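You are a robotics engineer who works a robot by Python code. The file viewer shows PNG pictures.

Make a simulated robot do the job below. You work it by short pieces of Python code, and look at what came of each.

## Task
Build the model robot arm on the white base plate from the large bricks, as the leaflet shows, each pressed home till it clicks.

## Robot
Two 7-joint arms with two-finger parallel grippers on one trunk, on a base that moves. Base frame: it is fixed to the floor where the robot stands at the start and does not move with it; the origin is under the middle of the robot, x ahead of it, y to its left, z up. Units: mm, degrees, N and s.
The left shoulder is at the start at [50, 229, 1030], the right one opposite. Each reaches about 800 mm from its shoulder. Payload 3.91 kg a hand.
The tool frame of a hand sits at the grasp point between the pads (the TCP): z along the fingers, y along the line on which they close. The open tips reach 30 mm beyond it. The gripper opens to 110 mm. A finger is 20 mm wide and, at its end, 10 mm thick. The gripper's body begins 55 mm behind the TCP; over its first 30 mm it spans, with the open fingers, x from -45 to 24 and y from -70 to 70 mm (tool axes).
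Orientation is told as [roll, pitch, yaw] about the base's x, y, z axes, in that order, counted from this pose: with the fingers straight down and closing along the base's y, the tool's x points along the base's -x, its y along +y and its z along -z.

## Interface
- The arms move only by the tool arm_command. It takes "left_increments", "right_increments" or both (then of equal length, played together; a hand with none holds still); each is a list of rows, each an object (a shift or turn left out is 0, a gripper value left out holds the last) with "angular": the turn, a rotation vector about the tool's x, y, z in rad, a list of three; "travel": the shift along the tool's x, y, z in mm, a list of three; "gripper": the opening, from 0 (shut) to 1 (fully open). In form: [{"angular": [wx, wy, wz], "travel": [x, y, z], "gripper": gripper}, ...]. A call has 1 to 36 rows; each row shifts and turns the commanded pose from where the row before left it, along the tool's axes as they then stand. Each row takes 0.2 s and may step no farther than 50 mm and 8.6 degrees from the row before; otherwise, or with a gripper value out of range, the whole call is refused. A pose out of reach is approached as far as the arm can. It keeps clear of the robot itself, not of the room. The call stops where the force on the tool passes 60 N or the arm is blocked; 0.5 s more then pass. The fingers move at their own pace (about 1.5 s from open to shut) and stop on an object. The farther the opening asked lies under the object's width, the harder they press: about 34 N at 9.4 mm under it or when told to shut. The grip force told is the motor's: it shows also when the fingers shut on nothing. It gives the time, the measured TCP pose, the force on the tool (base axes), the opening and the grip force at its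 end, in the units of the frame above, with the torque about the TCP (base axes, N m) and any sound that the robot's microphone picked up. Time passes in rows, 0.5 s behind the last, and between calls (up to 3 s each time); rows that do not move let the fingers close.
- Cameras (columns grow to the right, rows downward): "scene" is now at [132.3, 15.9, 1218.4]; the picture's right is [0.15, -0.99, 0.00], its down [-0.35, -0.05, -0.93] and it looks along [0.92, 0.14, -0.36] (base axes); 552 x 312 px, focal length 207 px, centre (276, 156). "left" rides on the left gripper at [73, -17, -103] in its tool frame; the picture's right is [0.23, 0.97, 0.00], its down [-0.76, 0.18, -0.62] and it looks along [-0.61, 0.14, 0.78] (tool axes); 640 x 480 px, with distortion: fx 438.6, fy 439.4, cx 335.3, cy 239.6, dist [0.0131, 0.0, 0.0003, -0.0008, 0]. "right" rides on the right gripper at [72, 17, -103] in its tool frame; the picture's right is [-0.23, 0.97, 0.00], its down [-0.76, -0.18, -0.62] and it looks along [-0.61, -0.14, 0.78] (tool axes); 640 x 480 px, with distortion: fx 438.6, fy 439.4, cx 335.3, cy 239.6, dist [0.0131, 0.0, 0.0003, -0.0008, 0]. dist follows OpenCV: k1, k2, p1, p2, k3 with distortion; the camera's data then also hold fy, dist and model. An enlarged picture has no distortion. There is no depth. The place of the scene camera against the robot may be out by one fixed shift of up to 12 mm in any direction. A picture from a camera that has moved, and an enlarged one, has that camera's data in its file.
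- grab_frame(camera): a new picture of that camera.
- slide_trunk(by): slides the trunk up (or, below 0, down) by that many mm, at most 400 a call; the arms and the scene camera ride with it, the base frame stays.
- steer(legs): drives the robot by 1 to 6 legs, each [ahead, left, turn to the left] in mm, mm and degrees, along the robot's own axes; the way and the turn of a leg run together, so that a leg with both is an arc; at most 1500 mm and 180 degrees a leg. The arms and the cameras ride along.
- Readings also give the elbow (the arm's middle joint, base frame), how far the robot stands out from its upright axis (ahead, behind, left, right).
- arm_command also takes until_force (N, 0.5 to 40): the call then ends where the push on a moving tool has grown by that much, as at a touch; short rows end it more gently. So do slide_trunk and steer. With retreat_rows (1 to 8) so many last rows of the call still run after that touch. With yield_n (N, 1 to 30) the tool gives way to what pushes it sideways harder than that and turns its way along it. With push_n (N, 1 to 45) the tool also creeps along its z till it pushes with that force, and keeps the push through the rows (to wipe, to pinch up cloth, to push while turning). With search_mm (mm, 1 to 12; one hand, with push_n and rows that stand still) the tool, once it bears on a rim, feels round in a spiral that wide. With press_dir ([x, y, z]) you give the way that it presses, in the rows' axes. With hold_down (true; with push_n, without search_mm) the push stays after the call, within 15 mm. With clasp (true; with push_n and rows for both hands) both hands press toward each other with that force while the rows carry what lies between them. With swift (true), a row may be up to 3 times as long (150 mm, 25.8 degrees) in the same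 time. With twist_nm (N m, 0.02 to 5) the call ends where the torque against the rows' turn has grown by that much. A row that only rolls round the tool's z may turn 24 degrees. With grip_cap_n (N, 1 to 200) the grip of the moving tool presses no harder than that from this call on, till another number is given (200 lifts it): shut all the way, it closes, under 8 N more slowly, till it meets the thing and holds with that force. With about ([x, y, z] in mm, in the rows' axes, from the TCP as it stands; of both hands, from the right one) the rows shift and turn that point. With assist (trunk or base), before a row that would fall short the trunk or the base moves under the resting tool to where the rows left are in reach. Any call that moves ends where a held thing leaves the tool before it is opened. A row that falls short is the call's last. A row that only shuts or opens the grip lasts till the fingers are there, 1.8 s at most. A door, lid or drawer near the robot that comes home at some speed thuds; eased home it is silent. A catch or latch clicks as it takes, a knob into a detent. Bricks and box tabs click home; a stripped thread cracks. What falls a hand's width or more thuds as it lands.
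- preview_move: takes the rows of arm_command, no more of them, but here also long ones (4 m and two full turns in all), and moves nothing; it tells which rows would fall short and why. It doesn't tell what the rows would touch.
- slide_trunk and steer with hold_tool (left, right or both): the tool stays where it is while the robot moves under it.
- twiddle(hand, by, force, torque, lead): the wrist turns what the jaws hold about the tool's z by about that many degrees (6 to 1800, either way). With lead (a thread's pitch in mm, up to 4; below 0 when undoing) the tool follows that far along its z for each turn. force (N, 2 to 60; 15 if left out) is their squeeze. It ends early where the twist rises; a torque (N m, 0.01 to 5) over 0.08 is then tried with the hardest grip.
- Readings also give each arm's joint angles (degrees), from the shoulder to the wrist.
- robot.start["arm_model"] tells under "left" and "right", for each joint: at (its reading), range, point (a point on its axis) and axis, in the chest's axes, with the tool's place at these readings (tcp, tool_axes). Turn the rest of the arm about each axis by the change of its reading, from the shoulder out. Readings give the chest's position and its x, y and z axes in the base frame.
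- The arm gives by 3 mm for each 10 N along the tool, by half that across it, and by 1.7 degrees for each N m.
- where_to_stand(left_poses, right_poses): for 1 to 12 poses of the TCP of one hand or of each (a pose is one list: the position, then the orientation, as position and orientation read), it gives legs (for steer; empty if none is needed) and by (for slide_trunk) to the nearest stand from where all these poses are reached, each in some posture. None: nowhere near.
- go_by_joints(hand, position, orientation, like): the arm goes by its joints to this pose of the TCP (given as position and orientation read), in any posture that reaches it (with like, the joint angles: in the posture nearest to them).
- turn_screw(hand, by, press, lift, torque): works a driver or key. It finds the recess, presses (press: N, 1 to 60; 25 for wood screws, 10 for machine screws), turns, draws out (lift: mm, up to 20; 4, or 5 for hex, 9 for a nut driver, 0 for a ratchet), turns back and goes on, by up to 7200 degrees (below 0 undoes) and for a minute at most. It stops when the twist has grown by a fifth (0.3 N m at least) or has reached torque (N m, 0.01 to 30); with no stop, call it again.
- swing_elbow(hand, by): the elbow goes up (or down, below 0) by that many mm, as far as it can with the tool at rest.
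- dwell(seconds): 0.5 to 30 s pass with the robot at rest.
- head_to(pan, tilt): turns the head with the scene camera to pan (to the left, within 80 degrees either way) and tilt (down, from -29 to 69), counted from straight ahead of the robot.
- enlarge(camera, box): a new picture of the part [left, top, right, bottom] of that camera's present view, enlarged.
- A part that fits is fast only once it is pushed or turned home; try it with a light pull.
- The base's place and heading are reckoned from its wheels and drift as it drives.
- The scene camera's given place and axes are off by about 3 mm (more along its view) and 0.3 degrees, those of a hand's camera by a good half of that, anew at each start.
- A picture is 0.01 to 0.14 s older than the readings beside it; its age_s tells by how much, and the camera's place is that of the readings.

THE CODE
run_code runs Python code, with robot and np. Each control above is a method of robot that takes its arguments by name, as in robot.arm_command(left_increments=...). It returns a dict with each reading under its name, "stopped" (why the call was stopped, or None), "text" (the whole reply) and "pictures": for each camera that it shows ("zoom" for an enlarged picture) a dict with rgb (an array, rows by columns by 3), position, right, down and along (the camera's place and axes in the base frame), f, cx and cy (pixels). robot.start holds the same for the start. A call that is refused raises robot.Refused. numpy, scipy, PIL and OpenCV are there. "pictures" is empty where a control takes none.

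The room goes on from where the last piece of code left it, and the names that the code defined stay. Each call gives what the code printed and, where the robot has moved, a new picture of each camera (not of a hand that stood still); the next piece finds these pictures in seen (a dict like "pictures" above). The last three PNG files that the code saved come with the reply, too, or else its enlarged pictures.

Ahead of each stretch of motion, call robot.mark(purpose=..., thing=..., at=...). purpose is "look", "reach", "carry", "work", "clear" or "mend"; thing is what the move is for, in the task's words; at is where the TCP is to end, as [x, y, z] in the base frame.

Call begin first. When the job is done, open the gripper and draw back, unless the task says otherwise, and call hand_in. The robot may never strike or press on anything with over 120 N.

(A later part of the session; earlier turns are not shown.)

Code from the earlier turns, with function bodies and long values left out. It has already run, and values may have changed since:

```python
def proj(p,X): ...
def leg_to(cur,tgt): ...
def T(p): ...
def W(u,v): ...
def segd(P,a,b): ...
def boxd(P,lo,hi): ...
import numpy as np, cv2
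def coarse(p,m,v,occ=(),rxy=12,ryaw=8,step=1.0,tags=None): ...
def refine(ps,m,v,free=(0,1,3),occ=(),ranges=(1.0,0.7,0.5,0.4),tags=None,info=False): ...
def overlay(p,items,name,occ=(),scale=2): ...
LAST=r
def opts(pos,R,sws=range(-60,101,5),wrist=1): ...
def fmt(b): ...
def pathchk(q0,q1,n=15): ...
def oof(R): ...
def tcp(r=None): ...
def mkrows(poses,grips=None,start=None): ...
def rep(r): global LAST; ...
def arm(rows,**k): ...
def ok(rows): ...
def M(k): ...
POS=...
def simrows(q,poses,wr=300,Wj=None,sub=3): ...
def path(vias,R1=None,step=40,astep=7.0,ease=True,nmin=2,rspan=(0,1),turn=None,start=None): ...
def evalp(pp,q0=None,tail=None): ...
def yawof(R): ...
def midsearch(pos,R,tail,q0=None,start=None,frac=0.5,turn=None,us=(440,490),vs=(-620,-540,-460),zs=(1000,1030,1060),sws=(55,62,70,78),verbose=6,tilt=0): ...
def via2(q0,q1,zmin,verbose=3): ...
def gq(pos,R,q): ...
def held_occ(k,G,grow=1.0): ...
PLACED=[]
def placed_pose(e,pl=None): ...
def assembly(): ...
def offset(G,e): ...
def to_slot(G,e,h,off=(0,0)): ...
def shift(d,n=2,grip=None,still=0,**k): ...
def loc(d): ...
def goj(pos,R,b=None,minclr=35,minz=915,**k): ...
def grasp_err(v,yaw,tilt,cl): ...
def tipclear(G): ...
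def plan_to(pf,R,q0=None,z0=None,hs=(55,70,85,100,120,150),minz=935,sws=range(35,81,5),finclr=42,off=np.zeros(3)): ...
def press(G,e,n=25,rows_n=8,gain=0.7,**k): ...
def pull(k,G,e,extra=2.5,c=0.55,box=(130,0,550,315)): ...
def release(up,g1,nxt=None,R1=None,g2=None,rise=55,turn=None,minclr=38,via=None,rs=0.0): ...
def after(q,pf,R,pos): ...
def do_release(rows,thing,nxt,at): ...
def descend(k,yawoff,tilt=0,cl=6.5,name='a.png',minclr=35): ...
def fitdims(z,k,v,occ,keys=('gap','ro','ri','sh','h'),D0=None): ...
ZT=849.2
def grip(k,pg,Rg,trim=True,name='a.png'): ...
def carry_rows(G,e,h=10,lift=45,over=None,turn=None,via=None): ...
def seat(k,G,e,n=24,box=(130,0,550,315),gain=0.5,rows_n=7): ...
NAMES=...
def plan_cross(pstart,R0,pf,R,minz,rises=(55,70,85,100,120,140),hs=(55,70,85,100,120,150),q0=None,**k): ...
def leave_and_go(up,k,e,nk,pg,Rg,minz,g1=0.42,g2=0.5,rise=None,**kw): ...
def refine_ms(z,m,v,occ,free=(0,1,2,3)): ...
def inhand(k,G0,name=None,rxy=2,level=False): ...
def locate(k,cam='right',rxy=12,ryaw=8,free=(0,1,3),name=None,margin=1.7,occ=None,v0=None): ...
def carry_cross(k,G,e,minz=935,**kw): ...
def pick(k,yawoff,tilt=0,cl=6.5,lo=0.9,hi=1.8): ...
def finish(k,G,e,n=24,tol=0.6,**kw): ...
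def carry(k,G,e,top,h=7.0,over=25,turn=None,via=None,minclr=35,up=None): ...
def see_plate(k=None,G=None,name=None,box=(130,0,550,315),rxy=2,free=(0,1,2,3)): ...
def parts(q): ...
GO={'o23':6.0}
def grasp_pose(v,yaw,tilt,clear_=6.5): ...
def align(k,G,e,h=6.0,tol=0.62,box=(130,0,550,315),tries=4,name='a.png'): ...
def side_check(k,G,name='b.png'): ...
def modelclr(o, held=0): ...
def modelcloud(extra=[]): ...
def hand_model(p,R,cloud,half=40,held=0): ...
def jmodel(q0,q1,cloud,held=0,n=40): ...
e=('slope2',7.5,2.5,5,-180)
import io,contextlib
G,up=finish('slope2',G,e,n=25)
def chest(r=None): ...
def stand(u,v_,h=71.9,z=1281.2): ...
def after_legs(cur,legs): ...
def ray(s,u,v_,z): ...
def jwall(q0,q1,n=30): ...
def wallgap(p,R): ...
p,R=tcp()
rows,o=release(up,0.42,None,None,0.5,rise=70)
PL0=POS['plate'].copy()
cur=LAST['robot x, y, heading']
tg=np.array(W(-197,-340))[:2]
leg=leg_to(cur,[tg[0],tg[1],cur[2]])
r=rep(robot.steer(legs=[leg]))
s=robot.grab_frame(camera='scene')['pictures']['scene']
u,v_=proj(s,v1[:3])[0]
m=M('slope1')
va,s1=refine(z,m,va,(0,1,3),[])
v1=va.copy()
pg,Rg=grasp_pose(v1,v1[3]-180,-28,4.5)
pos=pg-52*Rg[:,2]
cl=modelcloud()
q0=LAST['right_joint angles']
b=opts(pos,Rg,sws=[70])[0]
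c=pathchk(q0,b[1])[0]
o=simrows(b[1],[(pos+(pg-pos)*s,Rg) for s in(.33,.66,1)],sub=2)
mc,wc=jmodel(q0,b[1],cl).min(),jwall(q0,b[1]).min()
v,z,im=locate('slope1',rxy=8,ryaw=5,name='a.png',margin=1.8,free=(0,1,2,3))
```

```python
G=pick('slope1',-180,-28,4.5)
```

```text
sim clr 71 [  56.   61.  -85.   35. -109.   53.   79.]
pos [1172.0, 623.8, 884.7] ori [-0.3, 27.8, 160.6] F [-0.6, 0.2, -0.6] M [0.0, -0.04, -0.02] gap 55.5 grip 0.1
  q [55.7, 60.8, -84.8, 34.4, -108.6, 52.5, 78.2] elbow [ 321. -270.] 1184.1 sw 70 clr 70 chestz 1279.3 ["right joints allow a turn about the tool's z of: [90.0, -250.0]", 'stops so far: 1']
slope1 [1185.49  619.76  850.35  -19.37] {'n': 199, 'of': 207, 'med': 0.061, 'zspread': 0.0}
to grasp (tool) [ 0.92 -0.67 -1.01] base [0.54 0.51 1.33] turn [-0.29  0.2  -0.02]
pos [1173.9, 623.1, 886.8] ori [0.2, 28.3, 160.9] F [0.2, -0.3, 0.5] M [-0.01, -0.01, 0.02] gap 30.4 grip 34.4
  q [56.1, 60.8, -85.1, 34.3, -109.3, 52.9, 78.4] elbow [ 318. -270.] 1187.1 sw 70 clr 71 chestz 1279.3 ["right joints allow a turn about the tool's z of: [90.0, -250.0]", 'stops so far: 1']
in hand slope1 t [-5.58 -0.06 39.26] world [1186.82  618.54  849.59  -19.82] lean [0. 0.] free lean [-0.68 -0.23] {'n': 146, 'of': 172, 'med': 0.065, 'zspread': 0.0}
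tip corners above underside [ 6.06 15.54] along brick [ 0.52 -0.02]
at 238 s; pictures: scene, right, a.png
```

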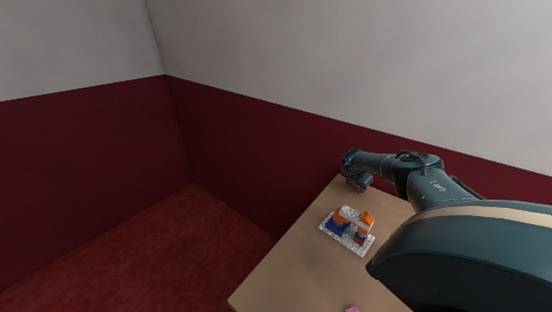

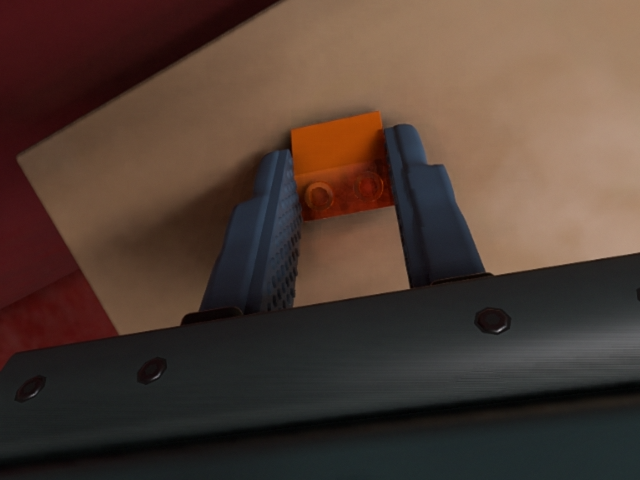

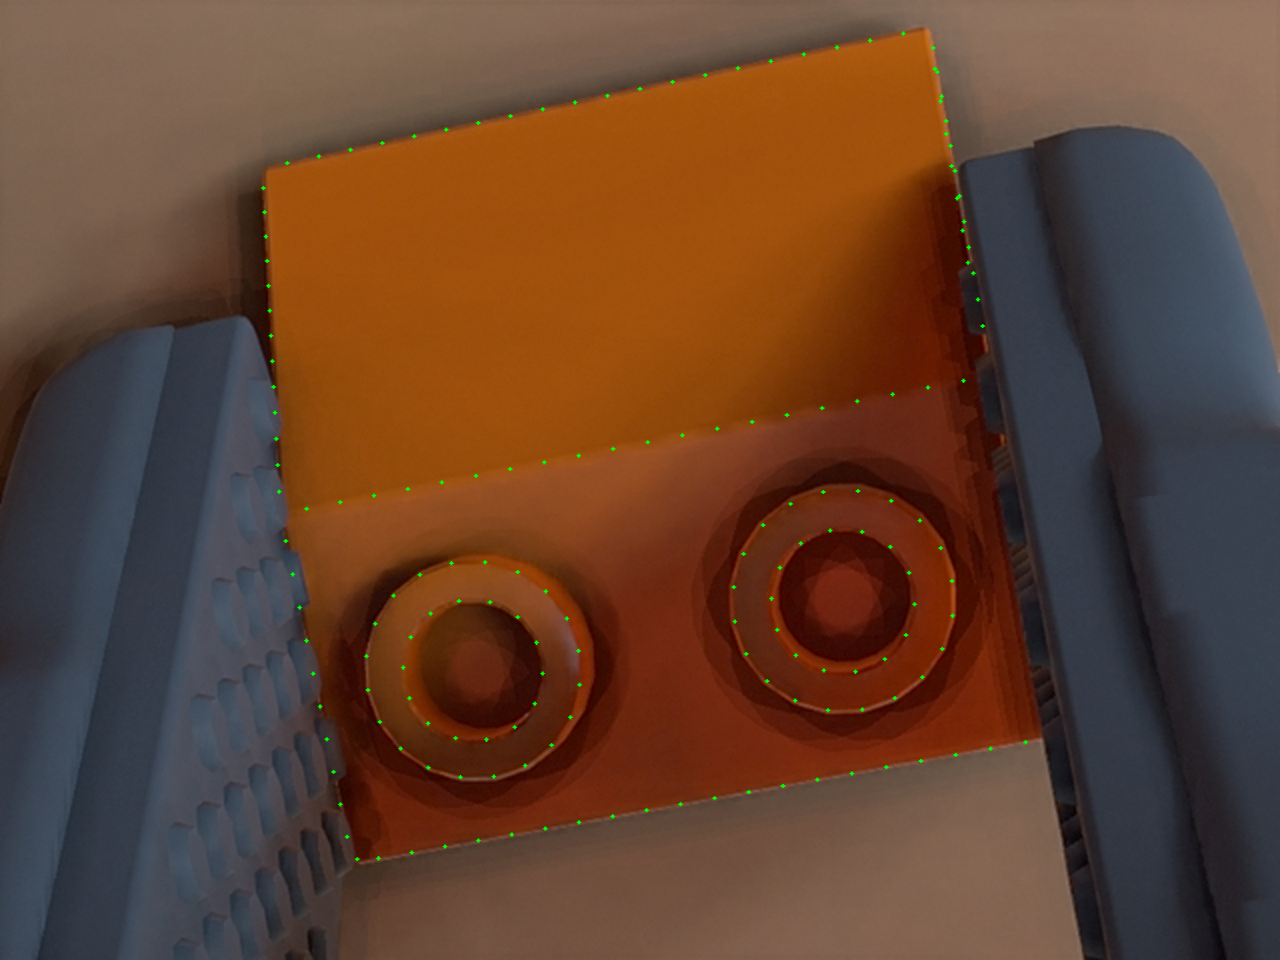

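```python
e=('slope1',3.5,2.5,5,0);pf,Rf=to_slot(G,e,0);print(pf.round(1),oof(Rf),T(pf));p,R=tcp();cl=modelcloud()
def hand_model(p,R,cloud,half=40,held=0):
    Pt=(cloud-p)@R;d=min(boxd(Pt,[-47,-72,-125],[30,72,-55]),boxd(Pt,[30,-10,-140],[100,45,-85]),boxd(Pt,[-12,-half,-55],[12,half,30]),segd(cloud,p-120*R[:,2],p-260*R[:,2])-58)
    if held: Pb=(Pt-G[:3,3])@G[:3,:3];d=min(d,boxd(Pb,[-16,-16,0],[16,16,23]))
    return d
print('at seat, hand to model',hand_model(pf,Rf,cl[cl[:,2]>957],half=26))
for rise in (60,80,100,120):
    q1=simrows(LAST['right_joint angles'],[(p+[0,0,rise*s],R) for s in(.33,.66,1)],sub=2)[-1][0]
    for h in (35,50,65):
      for sw in (70,80,90):
        with contextlib.redirect_stdout(io.StringIO()) as so:
            pos,b=plan_to(pf,Rf,q1,p[2]+rise,hs=(h,),minz=925,sws=[sw])
        if pos is None: print(rise,h,sw,None);continue
        mc=jmodel(q1,b[1],cl,held=1);c=pathchk(q1,b[1])[0];print(rise,h,fmt(b),'model',mc.min(),'wall',jwall(q1,b[1]).min(),'minz',c['minz'],'dev',c['dev'],so.getvalue().strip()[9:])
```

```text
[948.2 597.2 989.2] [  0.2         28.3        -98.86491102] [ 386. -154.]
at seat, hand to model 26.839959401828963
60 35 sw 70 q [ 69. 113. -94. 114. -86.  38. -12.] marg 34 clr 113 sv 0.25 model 21.0 wall 42.0 minz 947.0 dev 9.0 final q [ 68. 110. -99. 111. -88.  32. -11.] clr 110
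60 35 sw 80 q [  90.  114. -107.  114.  -91.   46.  -12.] marg 33 clr 88 sv 0.30 model 26.0 wall 42.0 minz 947.0 dev 30.0 final q [  89.  112. -113.  111.  -93.   40.  -11.] clr 88
60 35 sw 90 q [ 107.  117. -117.  114.  -96.   55.  -12.] marg 30 clr 57 sv 0.34 model 28.0 wall 41.0 minz 947.0 dev 54.0 final q [ 107.  116. -124.  111.  -98.   48.  -13.] clr 58
60 50 sw 70 q [ 66. 114. -89. 114. -84.  39. -12.] marg 33 clr 118 sv 0.25 model 32.0 wall 42.0 minz 947.0 dev 8.0 final q [ 64. 110. -96. 111. -87.  30. -11.] clr 113
60 50 sw 80 q [  86.  115. -102.  114.  -89.   48.  -12.] marg 32 clr 94 sv 0.30 model 39.0 wall 42.0 minz 947.0 dev 28.0 final q [  85.  111. -110.  111.  -92.   38.  -11.] clr 93
60 50 sw 90 q [ 104.  117. -112.  114.  -94.   56.  -12.] marg 30 clr 63 sv 0.35 model 42.0 wall 42.0 minz 947.0 dev 50.0 final q [ 104.  115. -122.  111.  -97.   46.  -12.] clr 64
60 65 sw 70 q [ 63. 115. -85. 115. -81.  40. -13.] marg 32 clr 123 sv 0.26 model 44.0 wall 42.0 minz 947.0 dev 7.0 final q [ 60. 110. -94. 111. -86.  29. -11.] clr 115
60 65 sw 80 q [ 83. 115. -97. 115. -87.  49. -12.] marg 32 clr 99 sv 0.31 model 51.0 wall 42.0 minz 947.0 dev 26.0 final q [  81.  111. -108.  111.  -91.   36.  -11.] clr 97
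60 65 sw 90 q [ 101.  117. -108.  115.  -93.   57.  -12.] marg 30 clr 69 sv 0.36 model 54.0 wall 42.0 minz 947.0 dev 47.0 final q [ 100.  114. -120.  111.  -96.   45.  -12.] clr 70
80 35 sw 70 q [ 69. 113. -94. 114. -86.  38. -12.] marg 34 clr 113 sv 0.25 model 22.0 wall 42.0 minz 967.0 dev 5.0 final q [ 68. 110. -99. 111. -88.  32. -11.] clr 110
80 35 sw 80 q [  90.  114. -107.  114.  -91.   46.  -12.] marg 33 clr 88 sv 0.30 model 26.0 wall 42.0 minz 967.0 dev 24.0 final q [  89.  112. -113.  111.  -93.   40.  -11.] clr 88
80 35 sw 90 q [ 107.  117. -117.  114.  -96.   55.  -12.] marg 30 clr 57 sv 0.34 model 29.0 wall 42.0 minz 967.0 dev 47.0 final q [ 107.  116. -124.  111.  -98.   48.  -13.] clr 58
80 50 sw 70 q [ 66. 114. -89. 114. -84.  39. -12.] marg 33 clr 118 sv 0.25 model 34.0 wall 42.0 minz 967.0 dev 4.0 final q [ 64. 110. -96. 111. -87.  30. -11.] clr 113
80 50 sw 80 q [  86.  115. -102.  114.  -89.   48.  -12.] marg 32 clr 94 sv 0.30 model 40.0 wall 42.0 minz 967.0 dev 22.0 final q [  85.  111. -110.  111.  -92.   38.  -11.] clr 93
80 50 sw 90 q [ 104.  117. -112.  114.  -94.   56.  -12.] marg 30 clr 63 sv 0.35 model 43.0 wall 42.0 minz 967.0 dev 44.0 final q [ 104.  115. -122.  111.  -97.   46.  -12.] clr 64
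80 65 sw 70 q [ 63. 115. -85. 115. -81.  40. -13.] marg 32 clr 123 sv 0.26 model 46.0 wall 42.0 minz 967.0 dev 3.0 final q [ 60. 110. -94. 111. -86.  29. -11.] clr 115
80 65 sw 80 q [ 83. 115. -97. 115. -87.  49. -12.] marg 32 clr 99 sv 0.31 model 53.0 wall 42.0 minz 967.0 dev 20.0 final q [  81.  111. -108.  111.  -91.   36.  -11.] clr 97
80 65 sw 90 q [ 101.  117. -108.  115.  -93.   57.  -12.] marg 30 clr 69 sv 0.36 model 54.0 wall 42.0 minz 967.0 dev 41.0 final q [ 100.  114. -120.  111.  -96.   45.  -12.] clr 70
100 35 sw 70 q [ 69. 113. -94. 114. -86.  38. -12.] marg 34 clr 113 sv 0.25 model 23.0 wall 42.0 minz 987.0 dev 4.0 final q [ 68. 110. -99. 111. -88.  32. -11.] clr 110
100 35 sw 80 q [  90.  114. -107.  114.  -91.   46.  -12.] marg 33 clr 88 sv 0.30 model 27.0 wall 42.0 minz 987.0 dev 18.0 final q [  89.  112. -113.  111.  -93.   40.  -11.] clr 88
100 35 sw 90 q [ 107.  117. -117.  114.  -96.   55.  -12.] marg 30 clr 57 sv 0.34 model 29.0 wall 42.0 minz 987.0 dev 41.0 final q [ 107.  116. -124.  111.  -98.   48.  -13.] clr 58
100 50 sw 70 q [ 66. 114. -89. 114. -84.  39. -12.] marg 33 clr 118 sv 0.25 model 36.0 wall 42.0 minz 987.0 dev 3.0 final q [ 64. 110. -96. 111. -87.  30. -11.] clr 113
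100 50 sw 80 q [  86.  115. -102.  114.  -89.   48.  -12.] marg 32 clr 94 sv 0.30 model 41.0 wall 42.0 minz 987.0 dev 17.0 final q [  85.  111. -110.  111.  -92.   38.  -11.] clr 93
100 50 sw 90 q [ 104.  117. -112.  114.  -94.   56.  -12.] marg 30 clr 63 sv 0.35 model 44.0 wall 42.0 minz 987.0 dev 38.0 final q [ 104.  115. -122.  111.  -97.   46.  -12.] clr 64
100 65 sw 70 q [ 63. 115. -85. 115. -81.  40. -13.] marg 32 clr 123 sv 0.26 model 48.0 wall 42.0 minz 987.0 dev 3.0 final q [ 60. 110. -94. 111. -86.  29. -11.] clr 115
100 65 sw 80 q [ 83. 115. -97. 115. -87.  49. -12.] marg 32 clr 99 sv 0.31 model 54.0 wall 42.0 minz 987.0 dev 15.0 final q [  81.  111. -108.  111.  -91.   36.  -11.] clr 97
100 65 sw 90 q [ 101.  117. -108.  115.  -93.   57.  -12.] marg 30 clr 69 sv 0.36 model 54.0 wall 42.0 minz 987.0 dev 35.0 final q [ 100.  114. -120.  111.  -96.   45.  -12.] clr 70
120 35 sw 70 q [ 69. 113. -94. 114. -86.  38. -12.] marg 34 clr 113 sv 0.25 model 25.0 wall 42.0 minz 1006.0 dev 7.0 final q [ 68. 110. -99. 111. -88.  32. -11.] clr 110
120 35 sw 80 q [  90.  114. -107.  114.  -91.   46.  -12.] marg 33 clr 88 sv 0.30 model 28.0 wall 42.0 minz 1007.0 dev 13.0 final q [  89.  112. -113.  111.  -93.   40.  -11.] clr 88
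120 35 sw 90 q [ 107.  117. -117.  114.  -96.   55.  -12.] marg 30 clr 57 sv 0.34 model 30.0 wall 42.0 minz 1007.0 dev 35.0 final q [ 107.  116. -124.  111.  -98.   48.  -13.] clr 58
120 50 sw 70 q [ 66. 114. -89. 114. -84.  39. -12.] marg 33 clr 118 sv 0.25 model 38.0 wall 42.0 minz 1007.0 dev 7.0 final q [ 64. 110. -96. 111. -87.  30. -11.] clr 113
120 50 sw 80 q [  86.  115. -102.  114.  -89.   48.  -12.] marg 32 clr 94 sv 0.30 model 42.0 wall 42.0 minz 1007.0 dev 12.0 final q [  85.  111. -110.  111.  -92.   38.  -11.] clr 93
120 50 sw 90 q [ 104.  117. -112.  114.  -94.   56.  -12.] marg 30 clr 63 sv 0.35 model 44.0 wall 42.0 minz 1007.0 dev 32.0 final q [ 104.  115. -122.  111.  -97.   46.  -12.] clr 64
120 65 sw 70 q [ 63. 115. -85. 115. -81.  40. -13.] marg 32 clr 123 sv 0.26 model 51.0 wall 42.0 minz 1007.0 dev 7.0 final q [ 60. 110. -94. 111. -86.  29. -11.] clr 115
120 65 sw 80 q [ 83. 115. -97. 115. -87.  49. -12.] marg 32 clr 99 sv 0.31 model 55.0 wall 42.0 minz 1007.0 dev 11.0 final q [  81.  111. -108.  111.  -91.   36.  -11.] clr 97
120 65 sw 90 q [ 101.  117. -108.  115.  -93.   57.  -12.] marg 30 clr 69 sv 0.36 model 54.0 wall 42.0 minz 1007.0 dev 30.0 final q [ 100.  114. -120.  111.  -96.   45.  -12.] clr 70
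at 238 s; pictures: none, as the robot has not moved
```

```python
robot.mark(purpose="carry",thing=NAMES['slope1'],at=[float(t) for t in pf.round()])
hd=R[:,2]*[1,1,0];rows=mkrows(path([p+[0,0,25]-4*hd,p+[0,0,68]-35*hd],R,step=30));assert ok(rows);arm(rows)
pos,b=plan_to(pf,Rf,minz=930,hs=(50,),sws=[78]);q0=LAST['right_joint angles'];mc=jmodel(q0,b[1],cl,held=1);print(mc.min(),jwall(q0,b[1]).min());assert mc.min()>30
goj(pos,Rf,b,minz=930)
G2,vh=inhand('slope1',G,'b.png',0);see_plate('slope1',G,'a.png',rxy=4);offset(G2,e);offset(G,e)
```

```text
pos [1158.5, 629.3, 954.2] ori [0.2, 28.2, 160.8] F [0.5, 0.4, -0.2] M [-0.04, -0.01, -0.03] gap 30.4 grip 34.5
  q [64.3, 71.2, -87.3, 53.8, -114.2, 62.3, 85.8] elbow [ 338. -306.] 1233.6 sw 74 clr 82 chestz 1283.0 ["right joints allow a turn about the tool's z of: [80.0, -260.0]", 'stops so far: 1']
hover 50 final q [  81.  111. -109.  111.  -92.   36.  -11.] clr 100
37.0 58.0
sw 78 q [  83.  114. -100.  114.  -89.   46.  -11.] marg 33 clr 102 sv 0.29 {'minclr': 82.0, 'minz': 953.0, 'maxz': 1039.0, 'dev': 18.0, 'maxu': 593.0}
pos [948.0, 597.9, 1039.6] ori [0.3, 28.6, -98.9] F [0.8, 0.5, 0.0] M [0.0, 0.0, -0.03] gap 30.4 grip 34.3
  q [77.3, 114.3, -96.0, 114.5, -87.1, 43.7, -11.5] elbow [ 293. -520.] 1301.5 sw 76 clr 105 chestz 1278.6 ['stops so far: 1']
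in hand slope1 t [-5.660e+00 -2.000e-02  3.903e+01] world [ 950.31  611.42 1002.62   80.22] lean [ 0.28 -0.13] free lean [ 1.29 -0.88] {'n': 145, 'of': 171, 'med': 0.081, 'zspread': 0.43}
plate [948.02 596.34 850.04  80.46] lean [ 0.13 -0.07] {'n': 891, 'of': 1011, 'med': 0.141} moved [0.27 1.43 0.44 0.05]
brick - slot: xy [-0.37 -0.7 ] height 50.18 yaw -0.245 lean [ 0.28 -0.13]
brick - slot: xy [-0.38 -0.52] height 50.01 yaw -0.13 lean [ 0.28 -0.13]
at 242 s; pictures: scene, right, b.png, a.png
```

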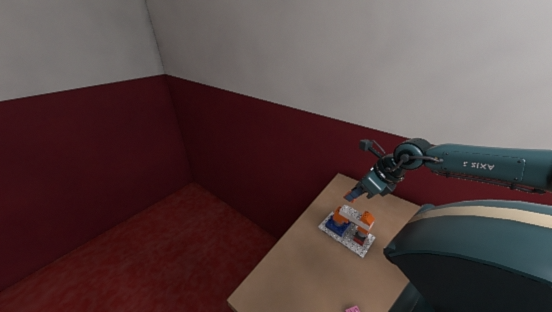

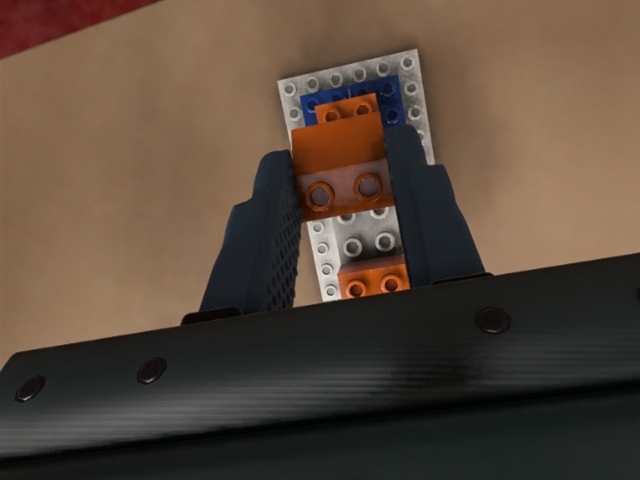

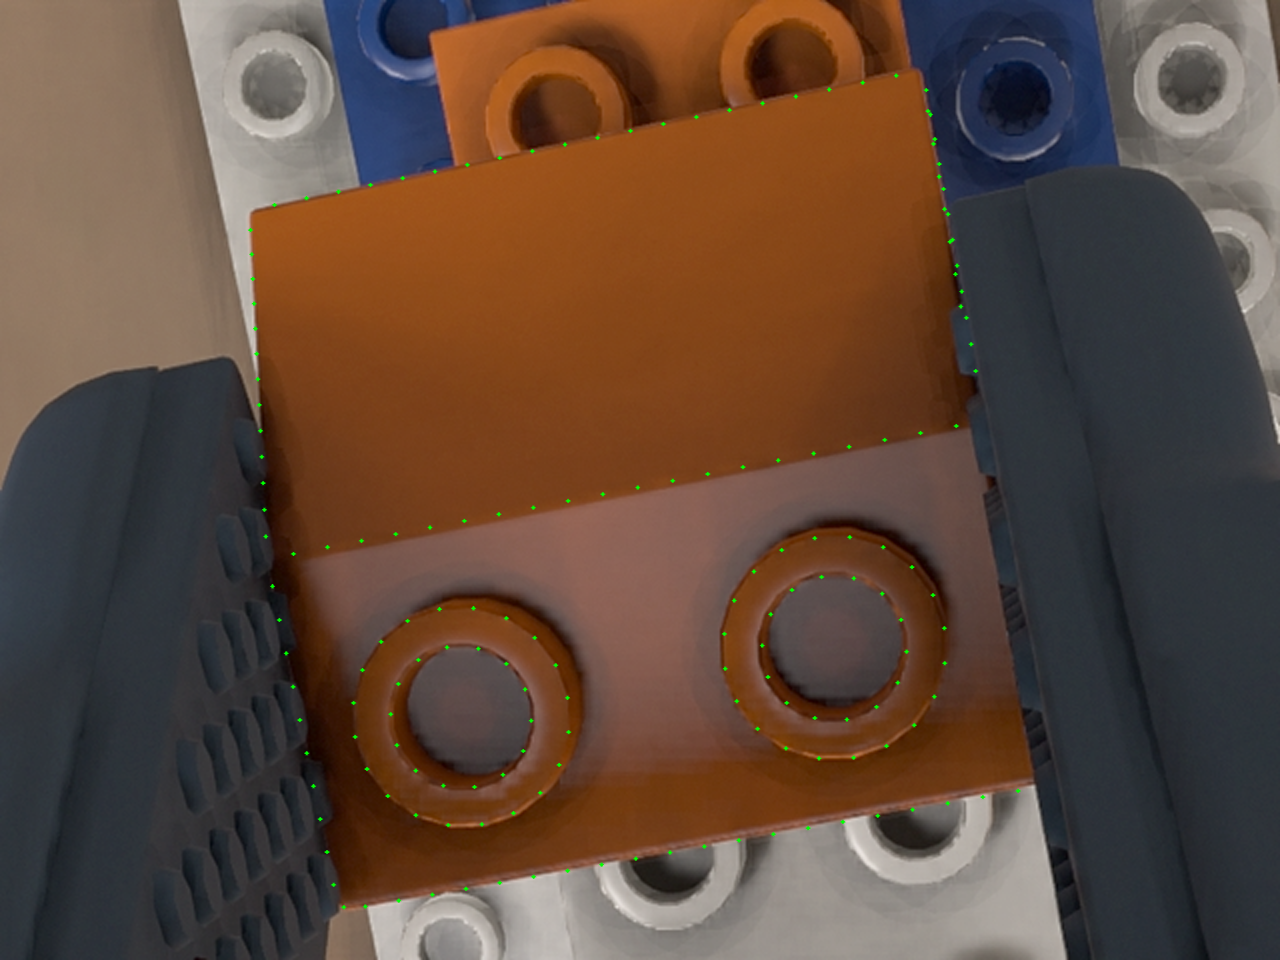

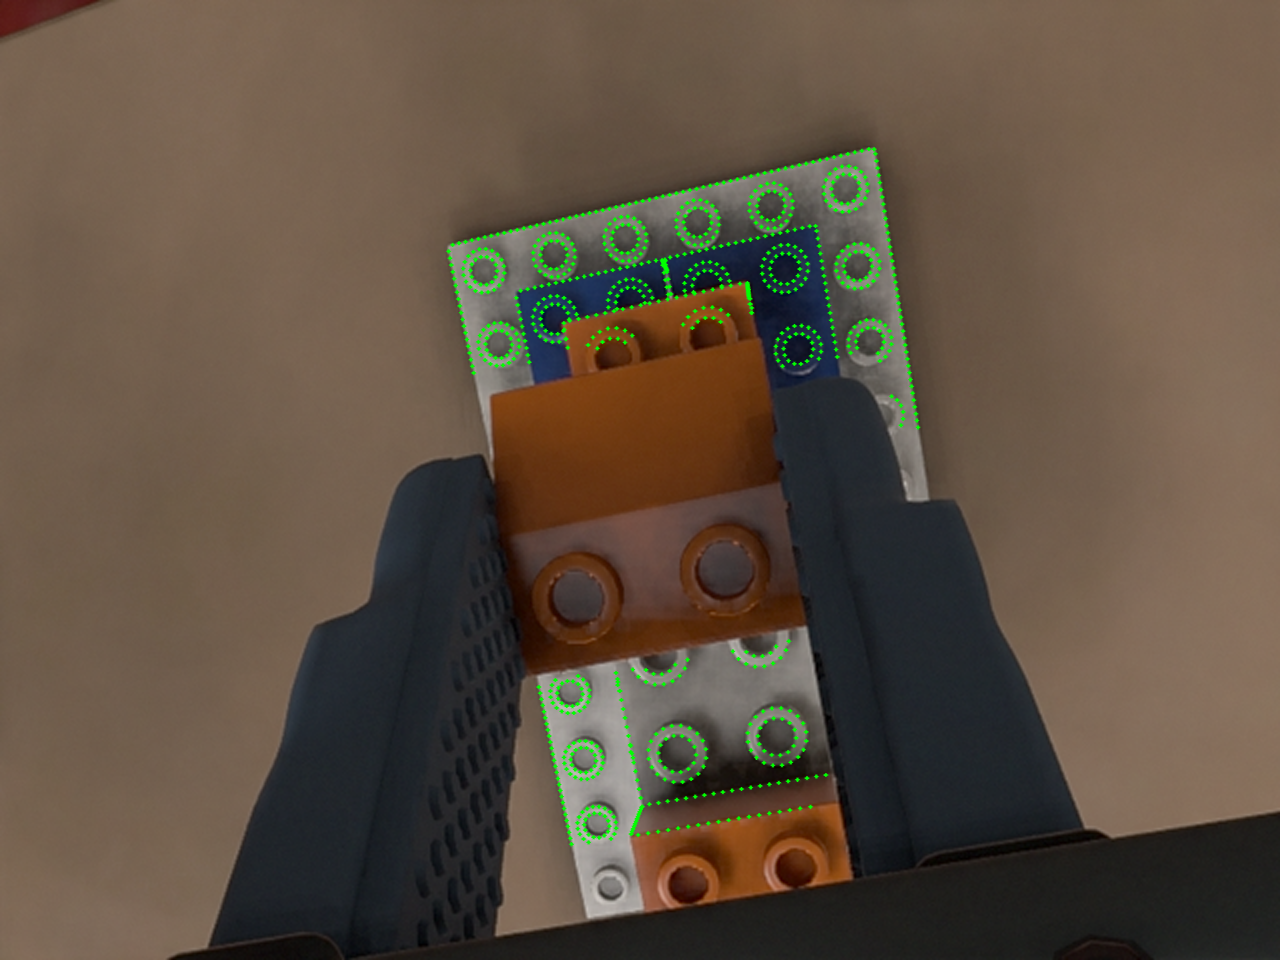

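```python
d=align('slope1',G,e,h=6.7,tries=1)
z=side_check('slope1',G)
```

```text
brick - slot: xy [-0.38 -0.52] height 50.01 yaw -0.13 lean [ 0.28 -0.13]
pos [948.7, 598.2, 997.1] ori [-0.1, 28.0, -98.7] F [0.5, 0.2, -1.0] M [-0.02, 0.04, -0.01] gap 30.4 grip 33.8
  q [74.8, 110.7, -101.9, 111.4, -88.2, 36.1, -12.2] elbow [ 303. -500.] 1297.8 sw 70 clr 103 chestz 1278.6 ["right joints allow a turn about the tool's z of: [180.0, -160.0]", 'stops so far: 1']
plate [947.91 595.69 849.85  80.47] lean [-0.06 -0.05] {'n': 919, 'of': 1014, 'med': 0.138} moved [-0.12 -0.65 -0.19  0.  ]
brick - slot: xy [0.06 0.1 ] height 7.56 yaw 0.255 lean [-0.26  0.31]
side: assembly [-1.82 -0.16  0.    0.23] {'n': 2150, 'of': 2736, 'med': 0.35}
side: brick - slot [-0.15 -0.68  7.56] yaw -0.07 {'n': 46, 'of': 48, 'med': 0.162}
at 244 s; pictures: scene, right, a.png, b.png, c.png
```

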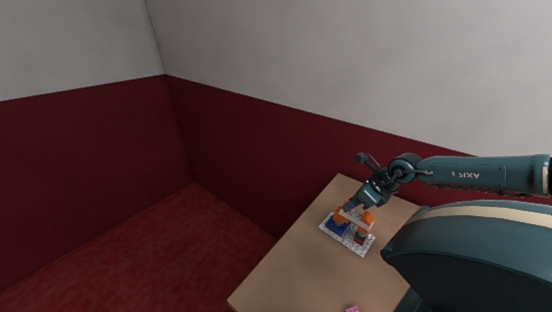

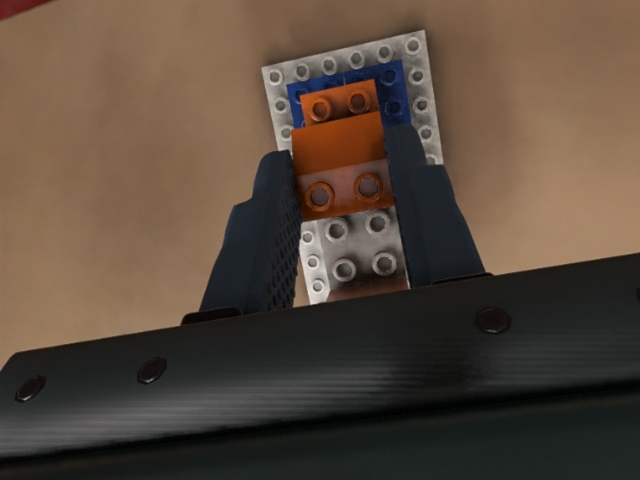

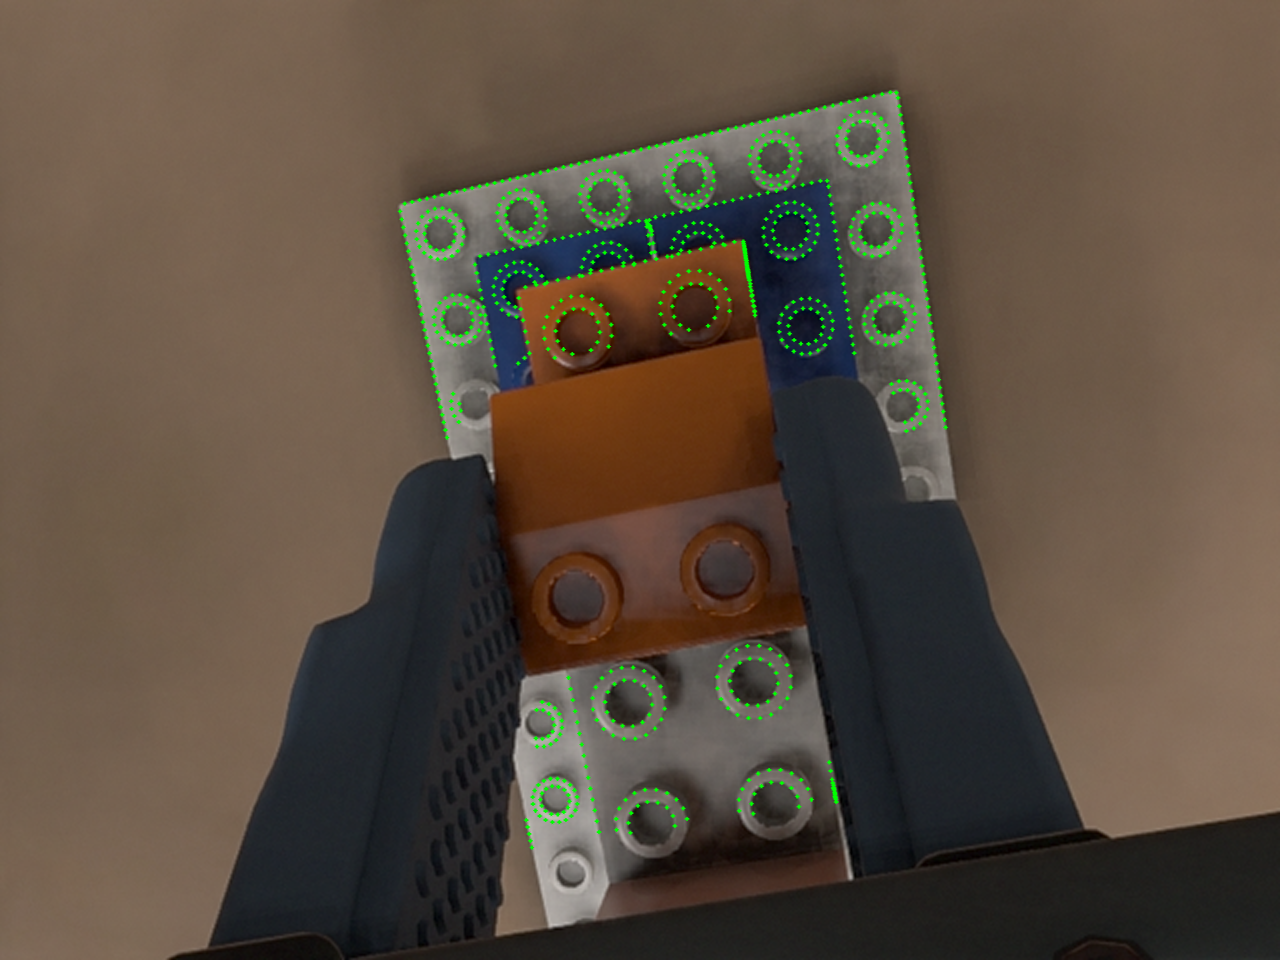

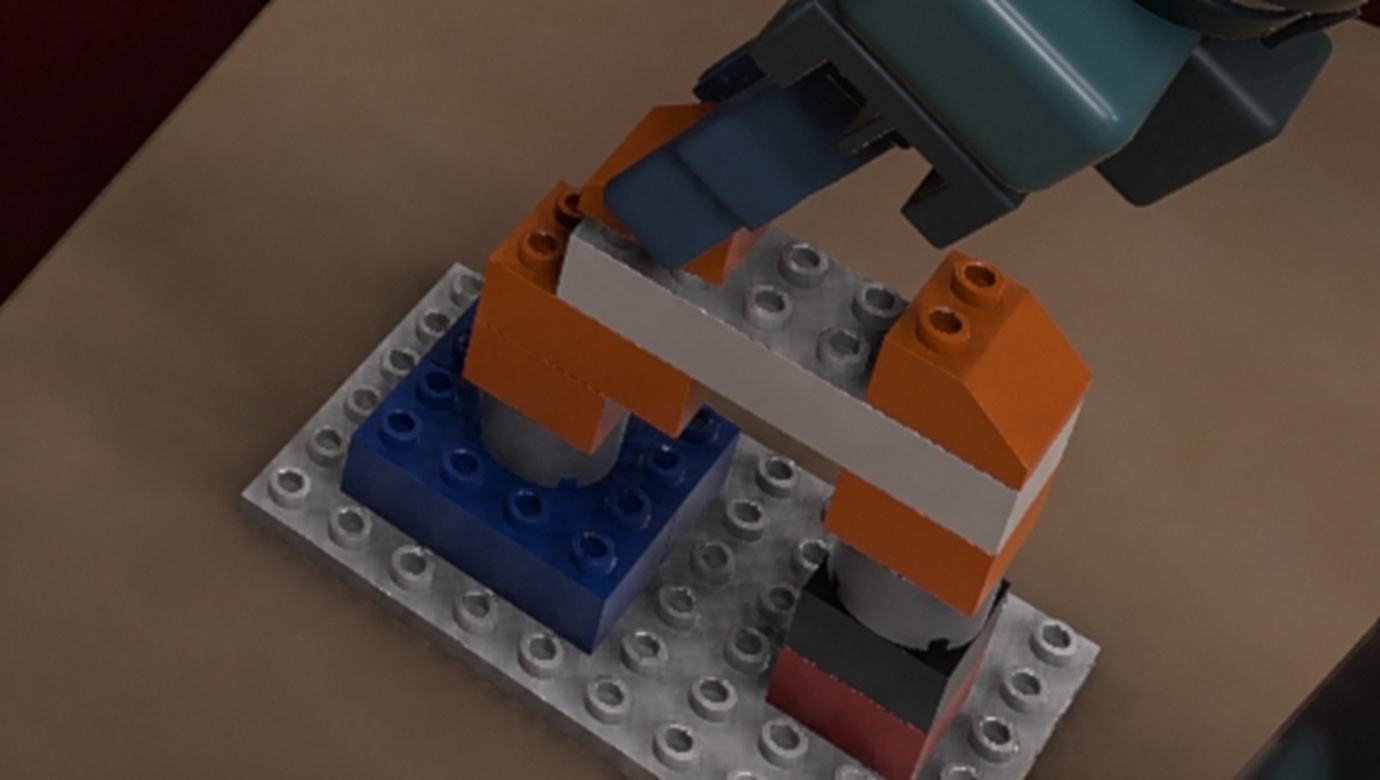

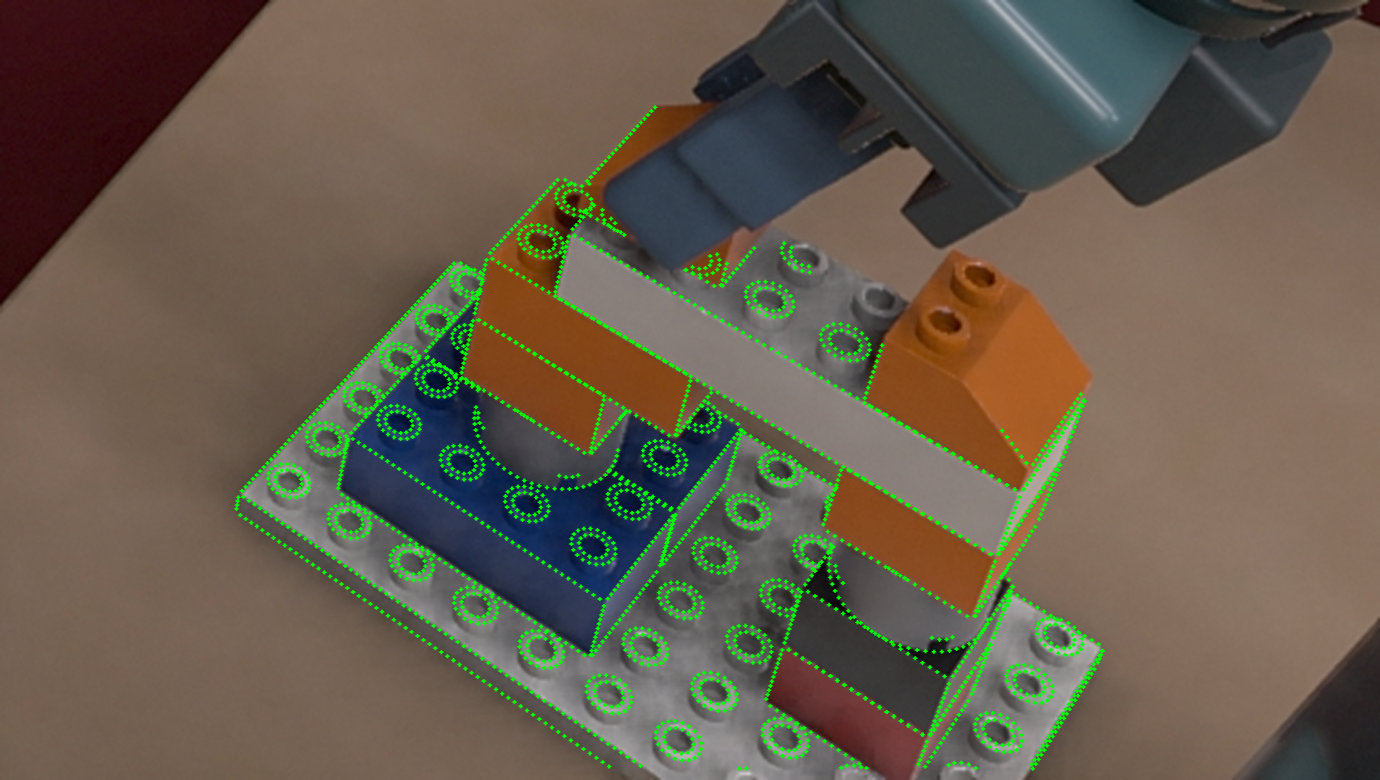

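```python
G2,d,clicked=seat('slope1',G,e,n=24,gain=0.0);print(clicked,d)
```

```text
pos [948.1, 598.9, 988.7] ori [0.3, 28.7, -98.8] F [-0.6, -5.1, 24.1] M [-0.1, 0.14, 0.01] gap 30.4 grip 33.8
  q [73.9, 109.7, -103.1, 110.6, -88.8, 33.5, -11.8] elbow [ 304. -497.] 1298.5 sw 68 clr 105 chestz 1279.3 ["right joints allow a turn about the tool's z of: [180.0, -160.0]", 'heard: click', 'stops so far: 1']
in hand slope1 t [-5.660e+00 -2.000e-02  3.903e+01] world [950.39 612.49 951.75  80.44] lean [ 0.38 -0.15] free lean [ 1.33 -0.99] {'n': 147, 'of': 171, 'med': 0.077, 'zspread': 0.21}
plate [947.78 596.75 848.94  80.57] lean [ 0.07 -0.12] {'n': 862, 'of': 964, 'med': 0.126} moved [-0.13  1.06 -0.92  0.1 ]
brick - slot: xy [-0.01 -0.05] height 0.41 yaw -0.13 lean [ 0.38 -0.15]
True [-0.01169816 -0.04993894  0.41355408]
at 246 s; pictures: scene, right, a.png
```

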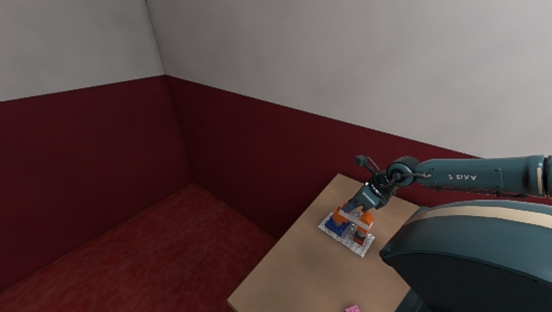

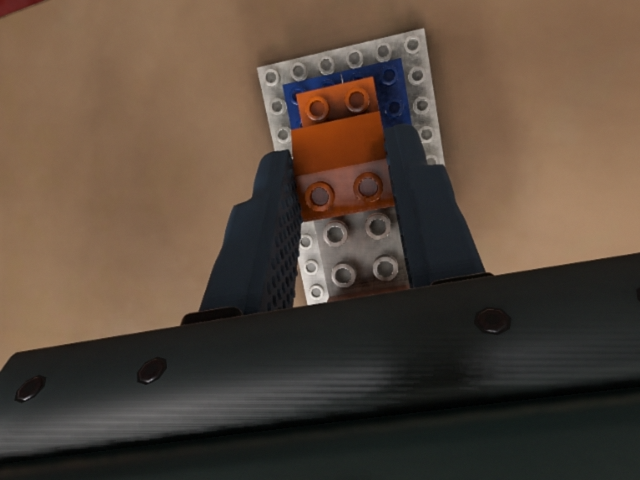

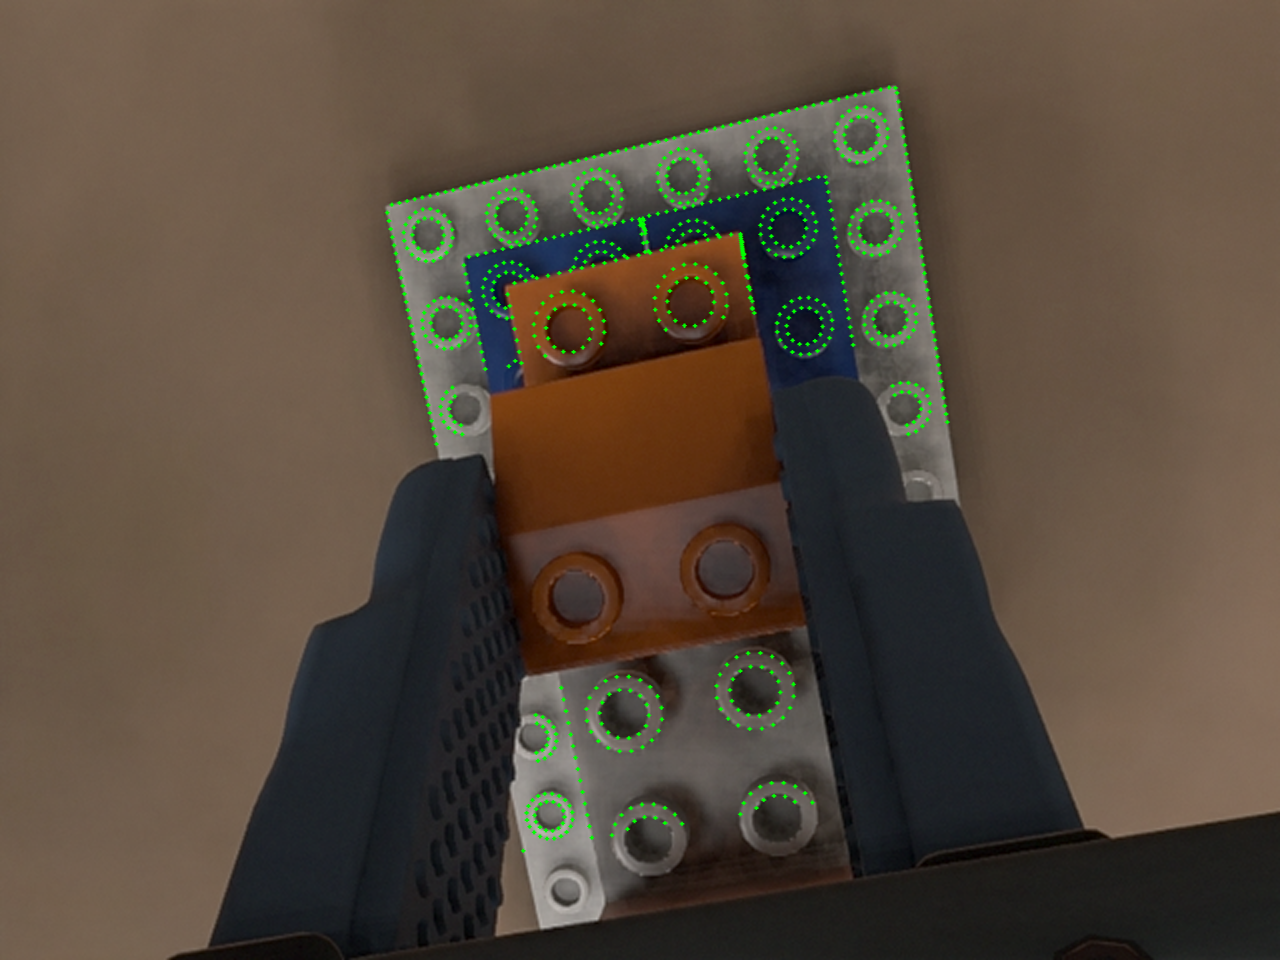

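```python
G=G2;up=pull('slope1',G,e,extra=2.0,c=0.52);print(up)
z=side_check('slope1',G)
```

```text
pos [949.1, 598.0, 992.0] ori [0.1, 28.0, -98.8] F [0.0, 0.2, -1.3] M [0.01, 0.01, -0.02] gap 30.4 grip 34.5
  q [73.6, 110.1, -101.8, 111.2, -88.9, 35.1, -11.4] elbow [ 308. -498.] 1297.7 sw 69 clr 104 chestz 1279.1 ["right joints allow a turn about the tool's z of: [180.0, -160.0]", 'stops so far: 1']
plate [948.61 595.44 852.13  80.68] lean [-0.16  0.05] {'n': 896, 'of': 978, 'med': 0.126} moved [ 0.51  1.21 -0.15  0.02]
brick - slot: xy [-0.01 -0.07] height 0.36 yaw -0.155 lean [-0.28  0.13]
rose 3.3 mean F [-0.41, -0.23, -1.44]
3.3267549464395643
side: assembly [-1.26 -0.09  0.    0.51] {'n': 2112, 'of': 2675, 'med': 0.346}
side: brick - slot [-0.19 -0.4   0.36] yaw -0.645 {'n': 42, 'of': 44, 'med': 0.163}
at 247 s; pictures: scene, right, b.png, c.png
```

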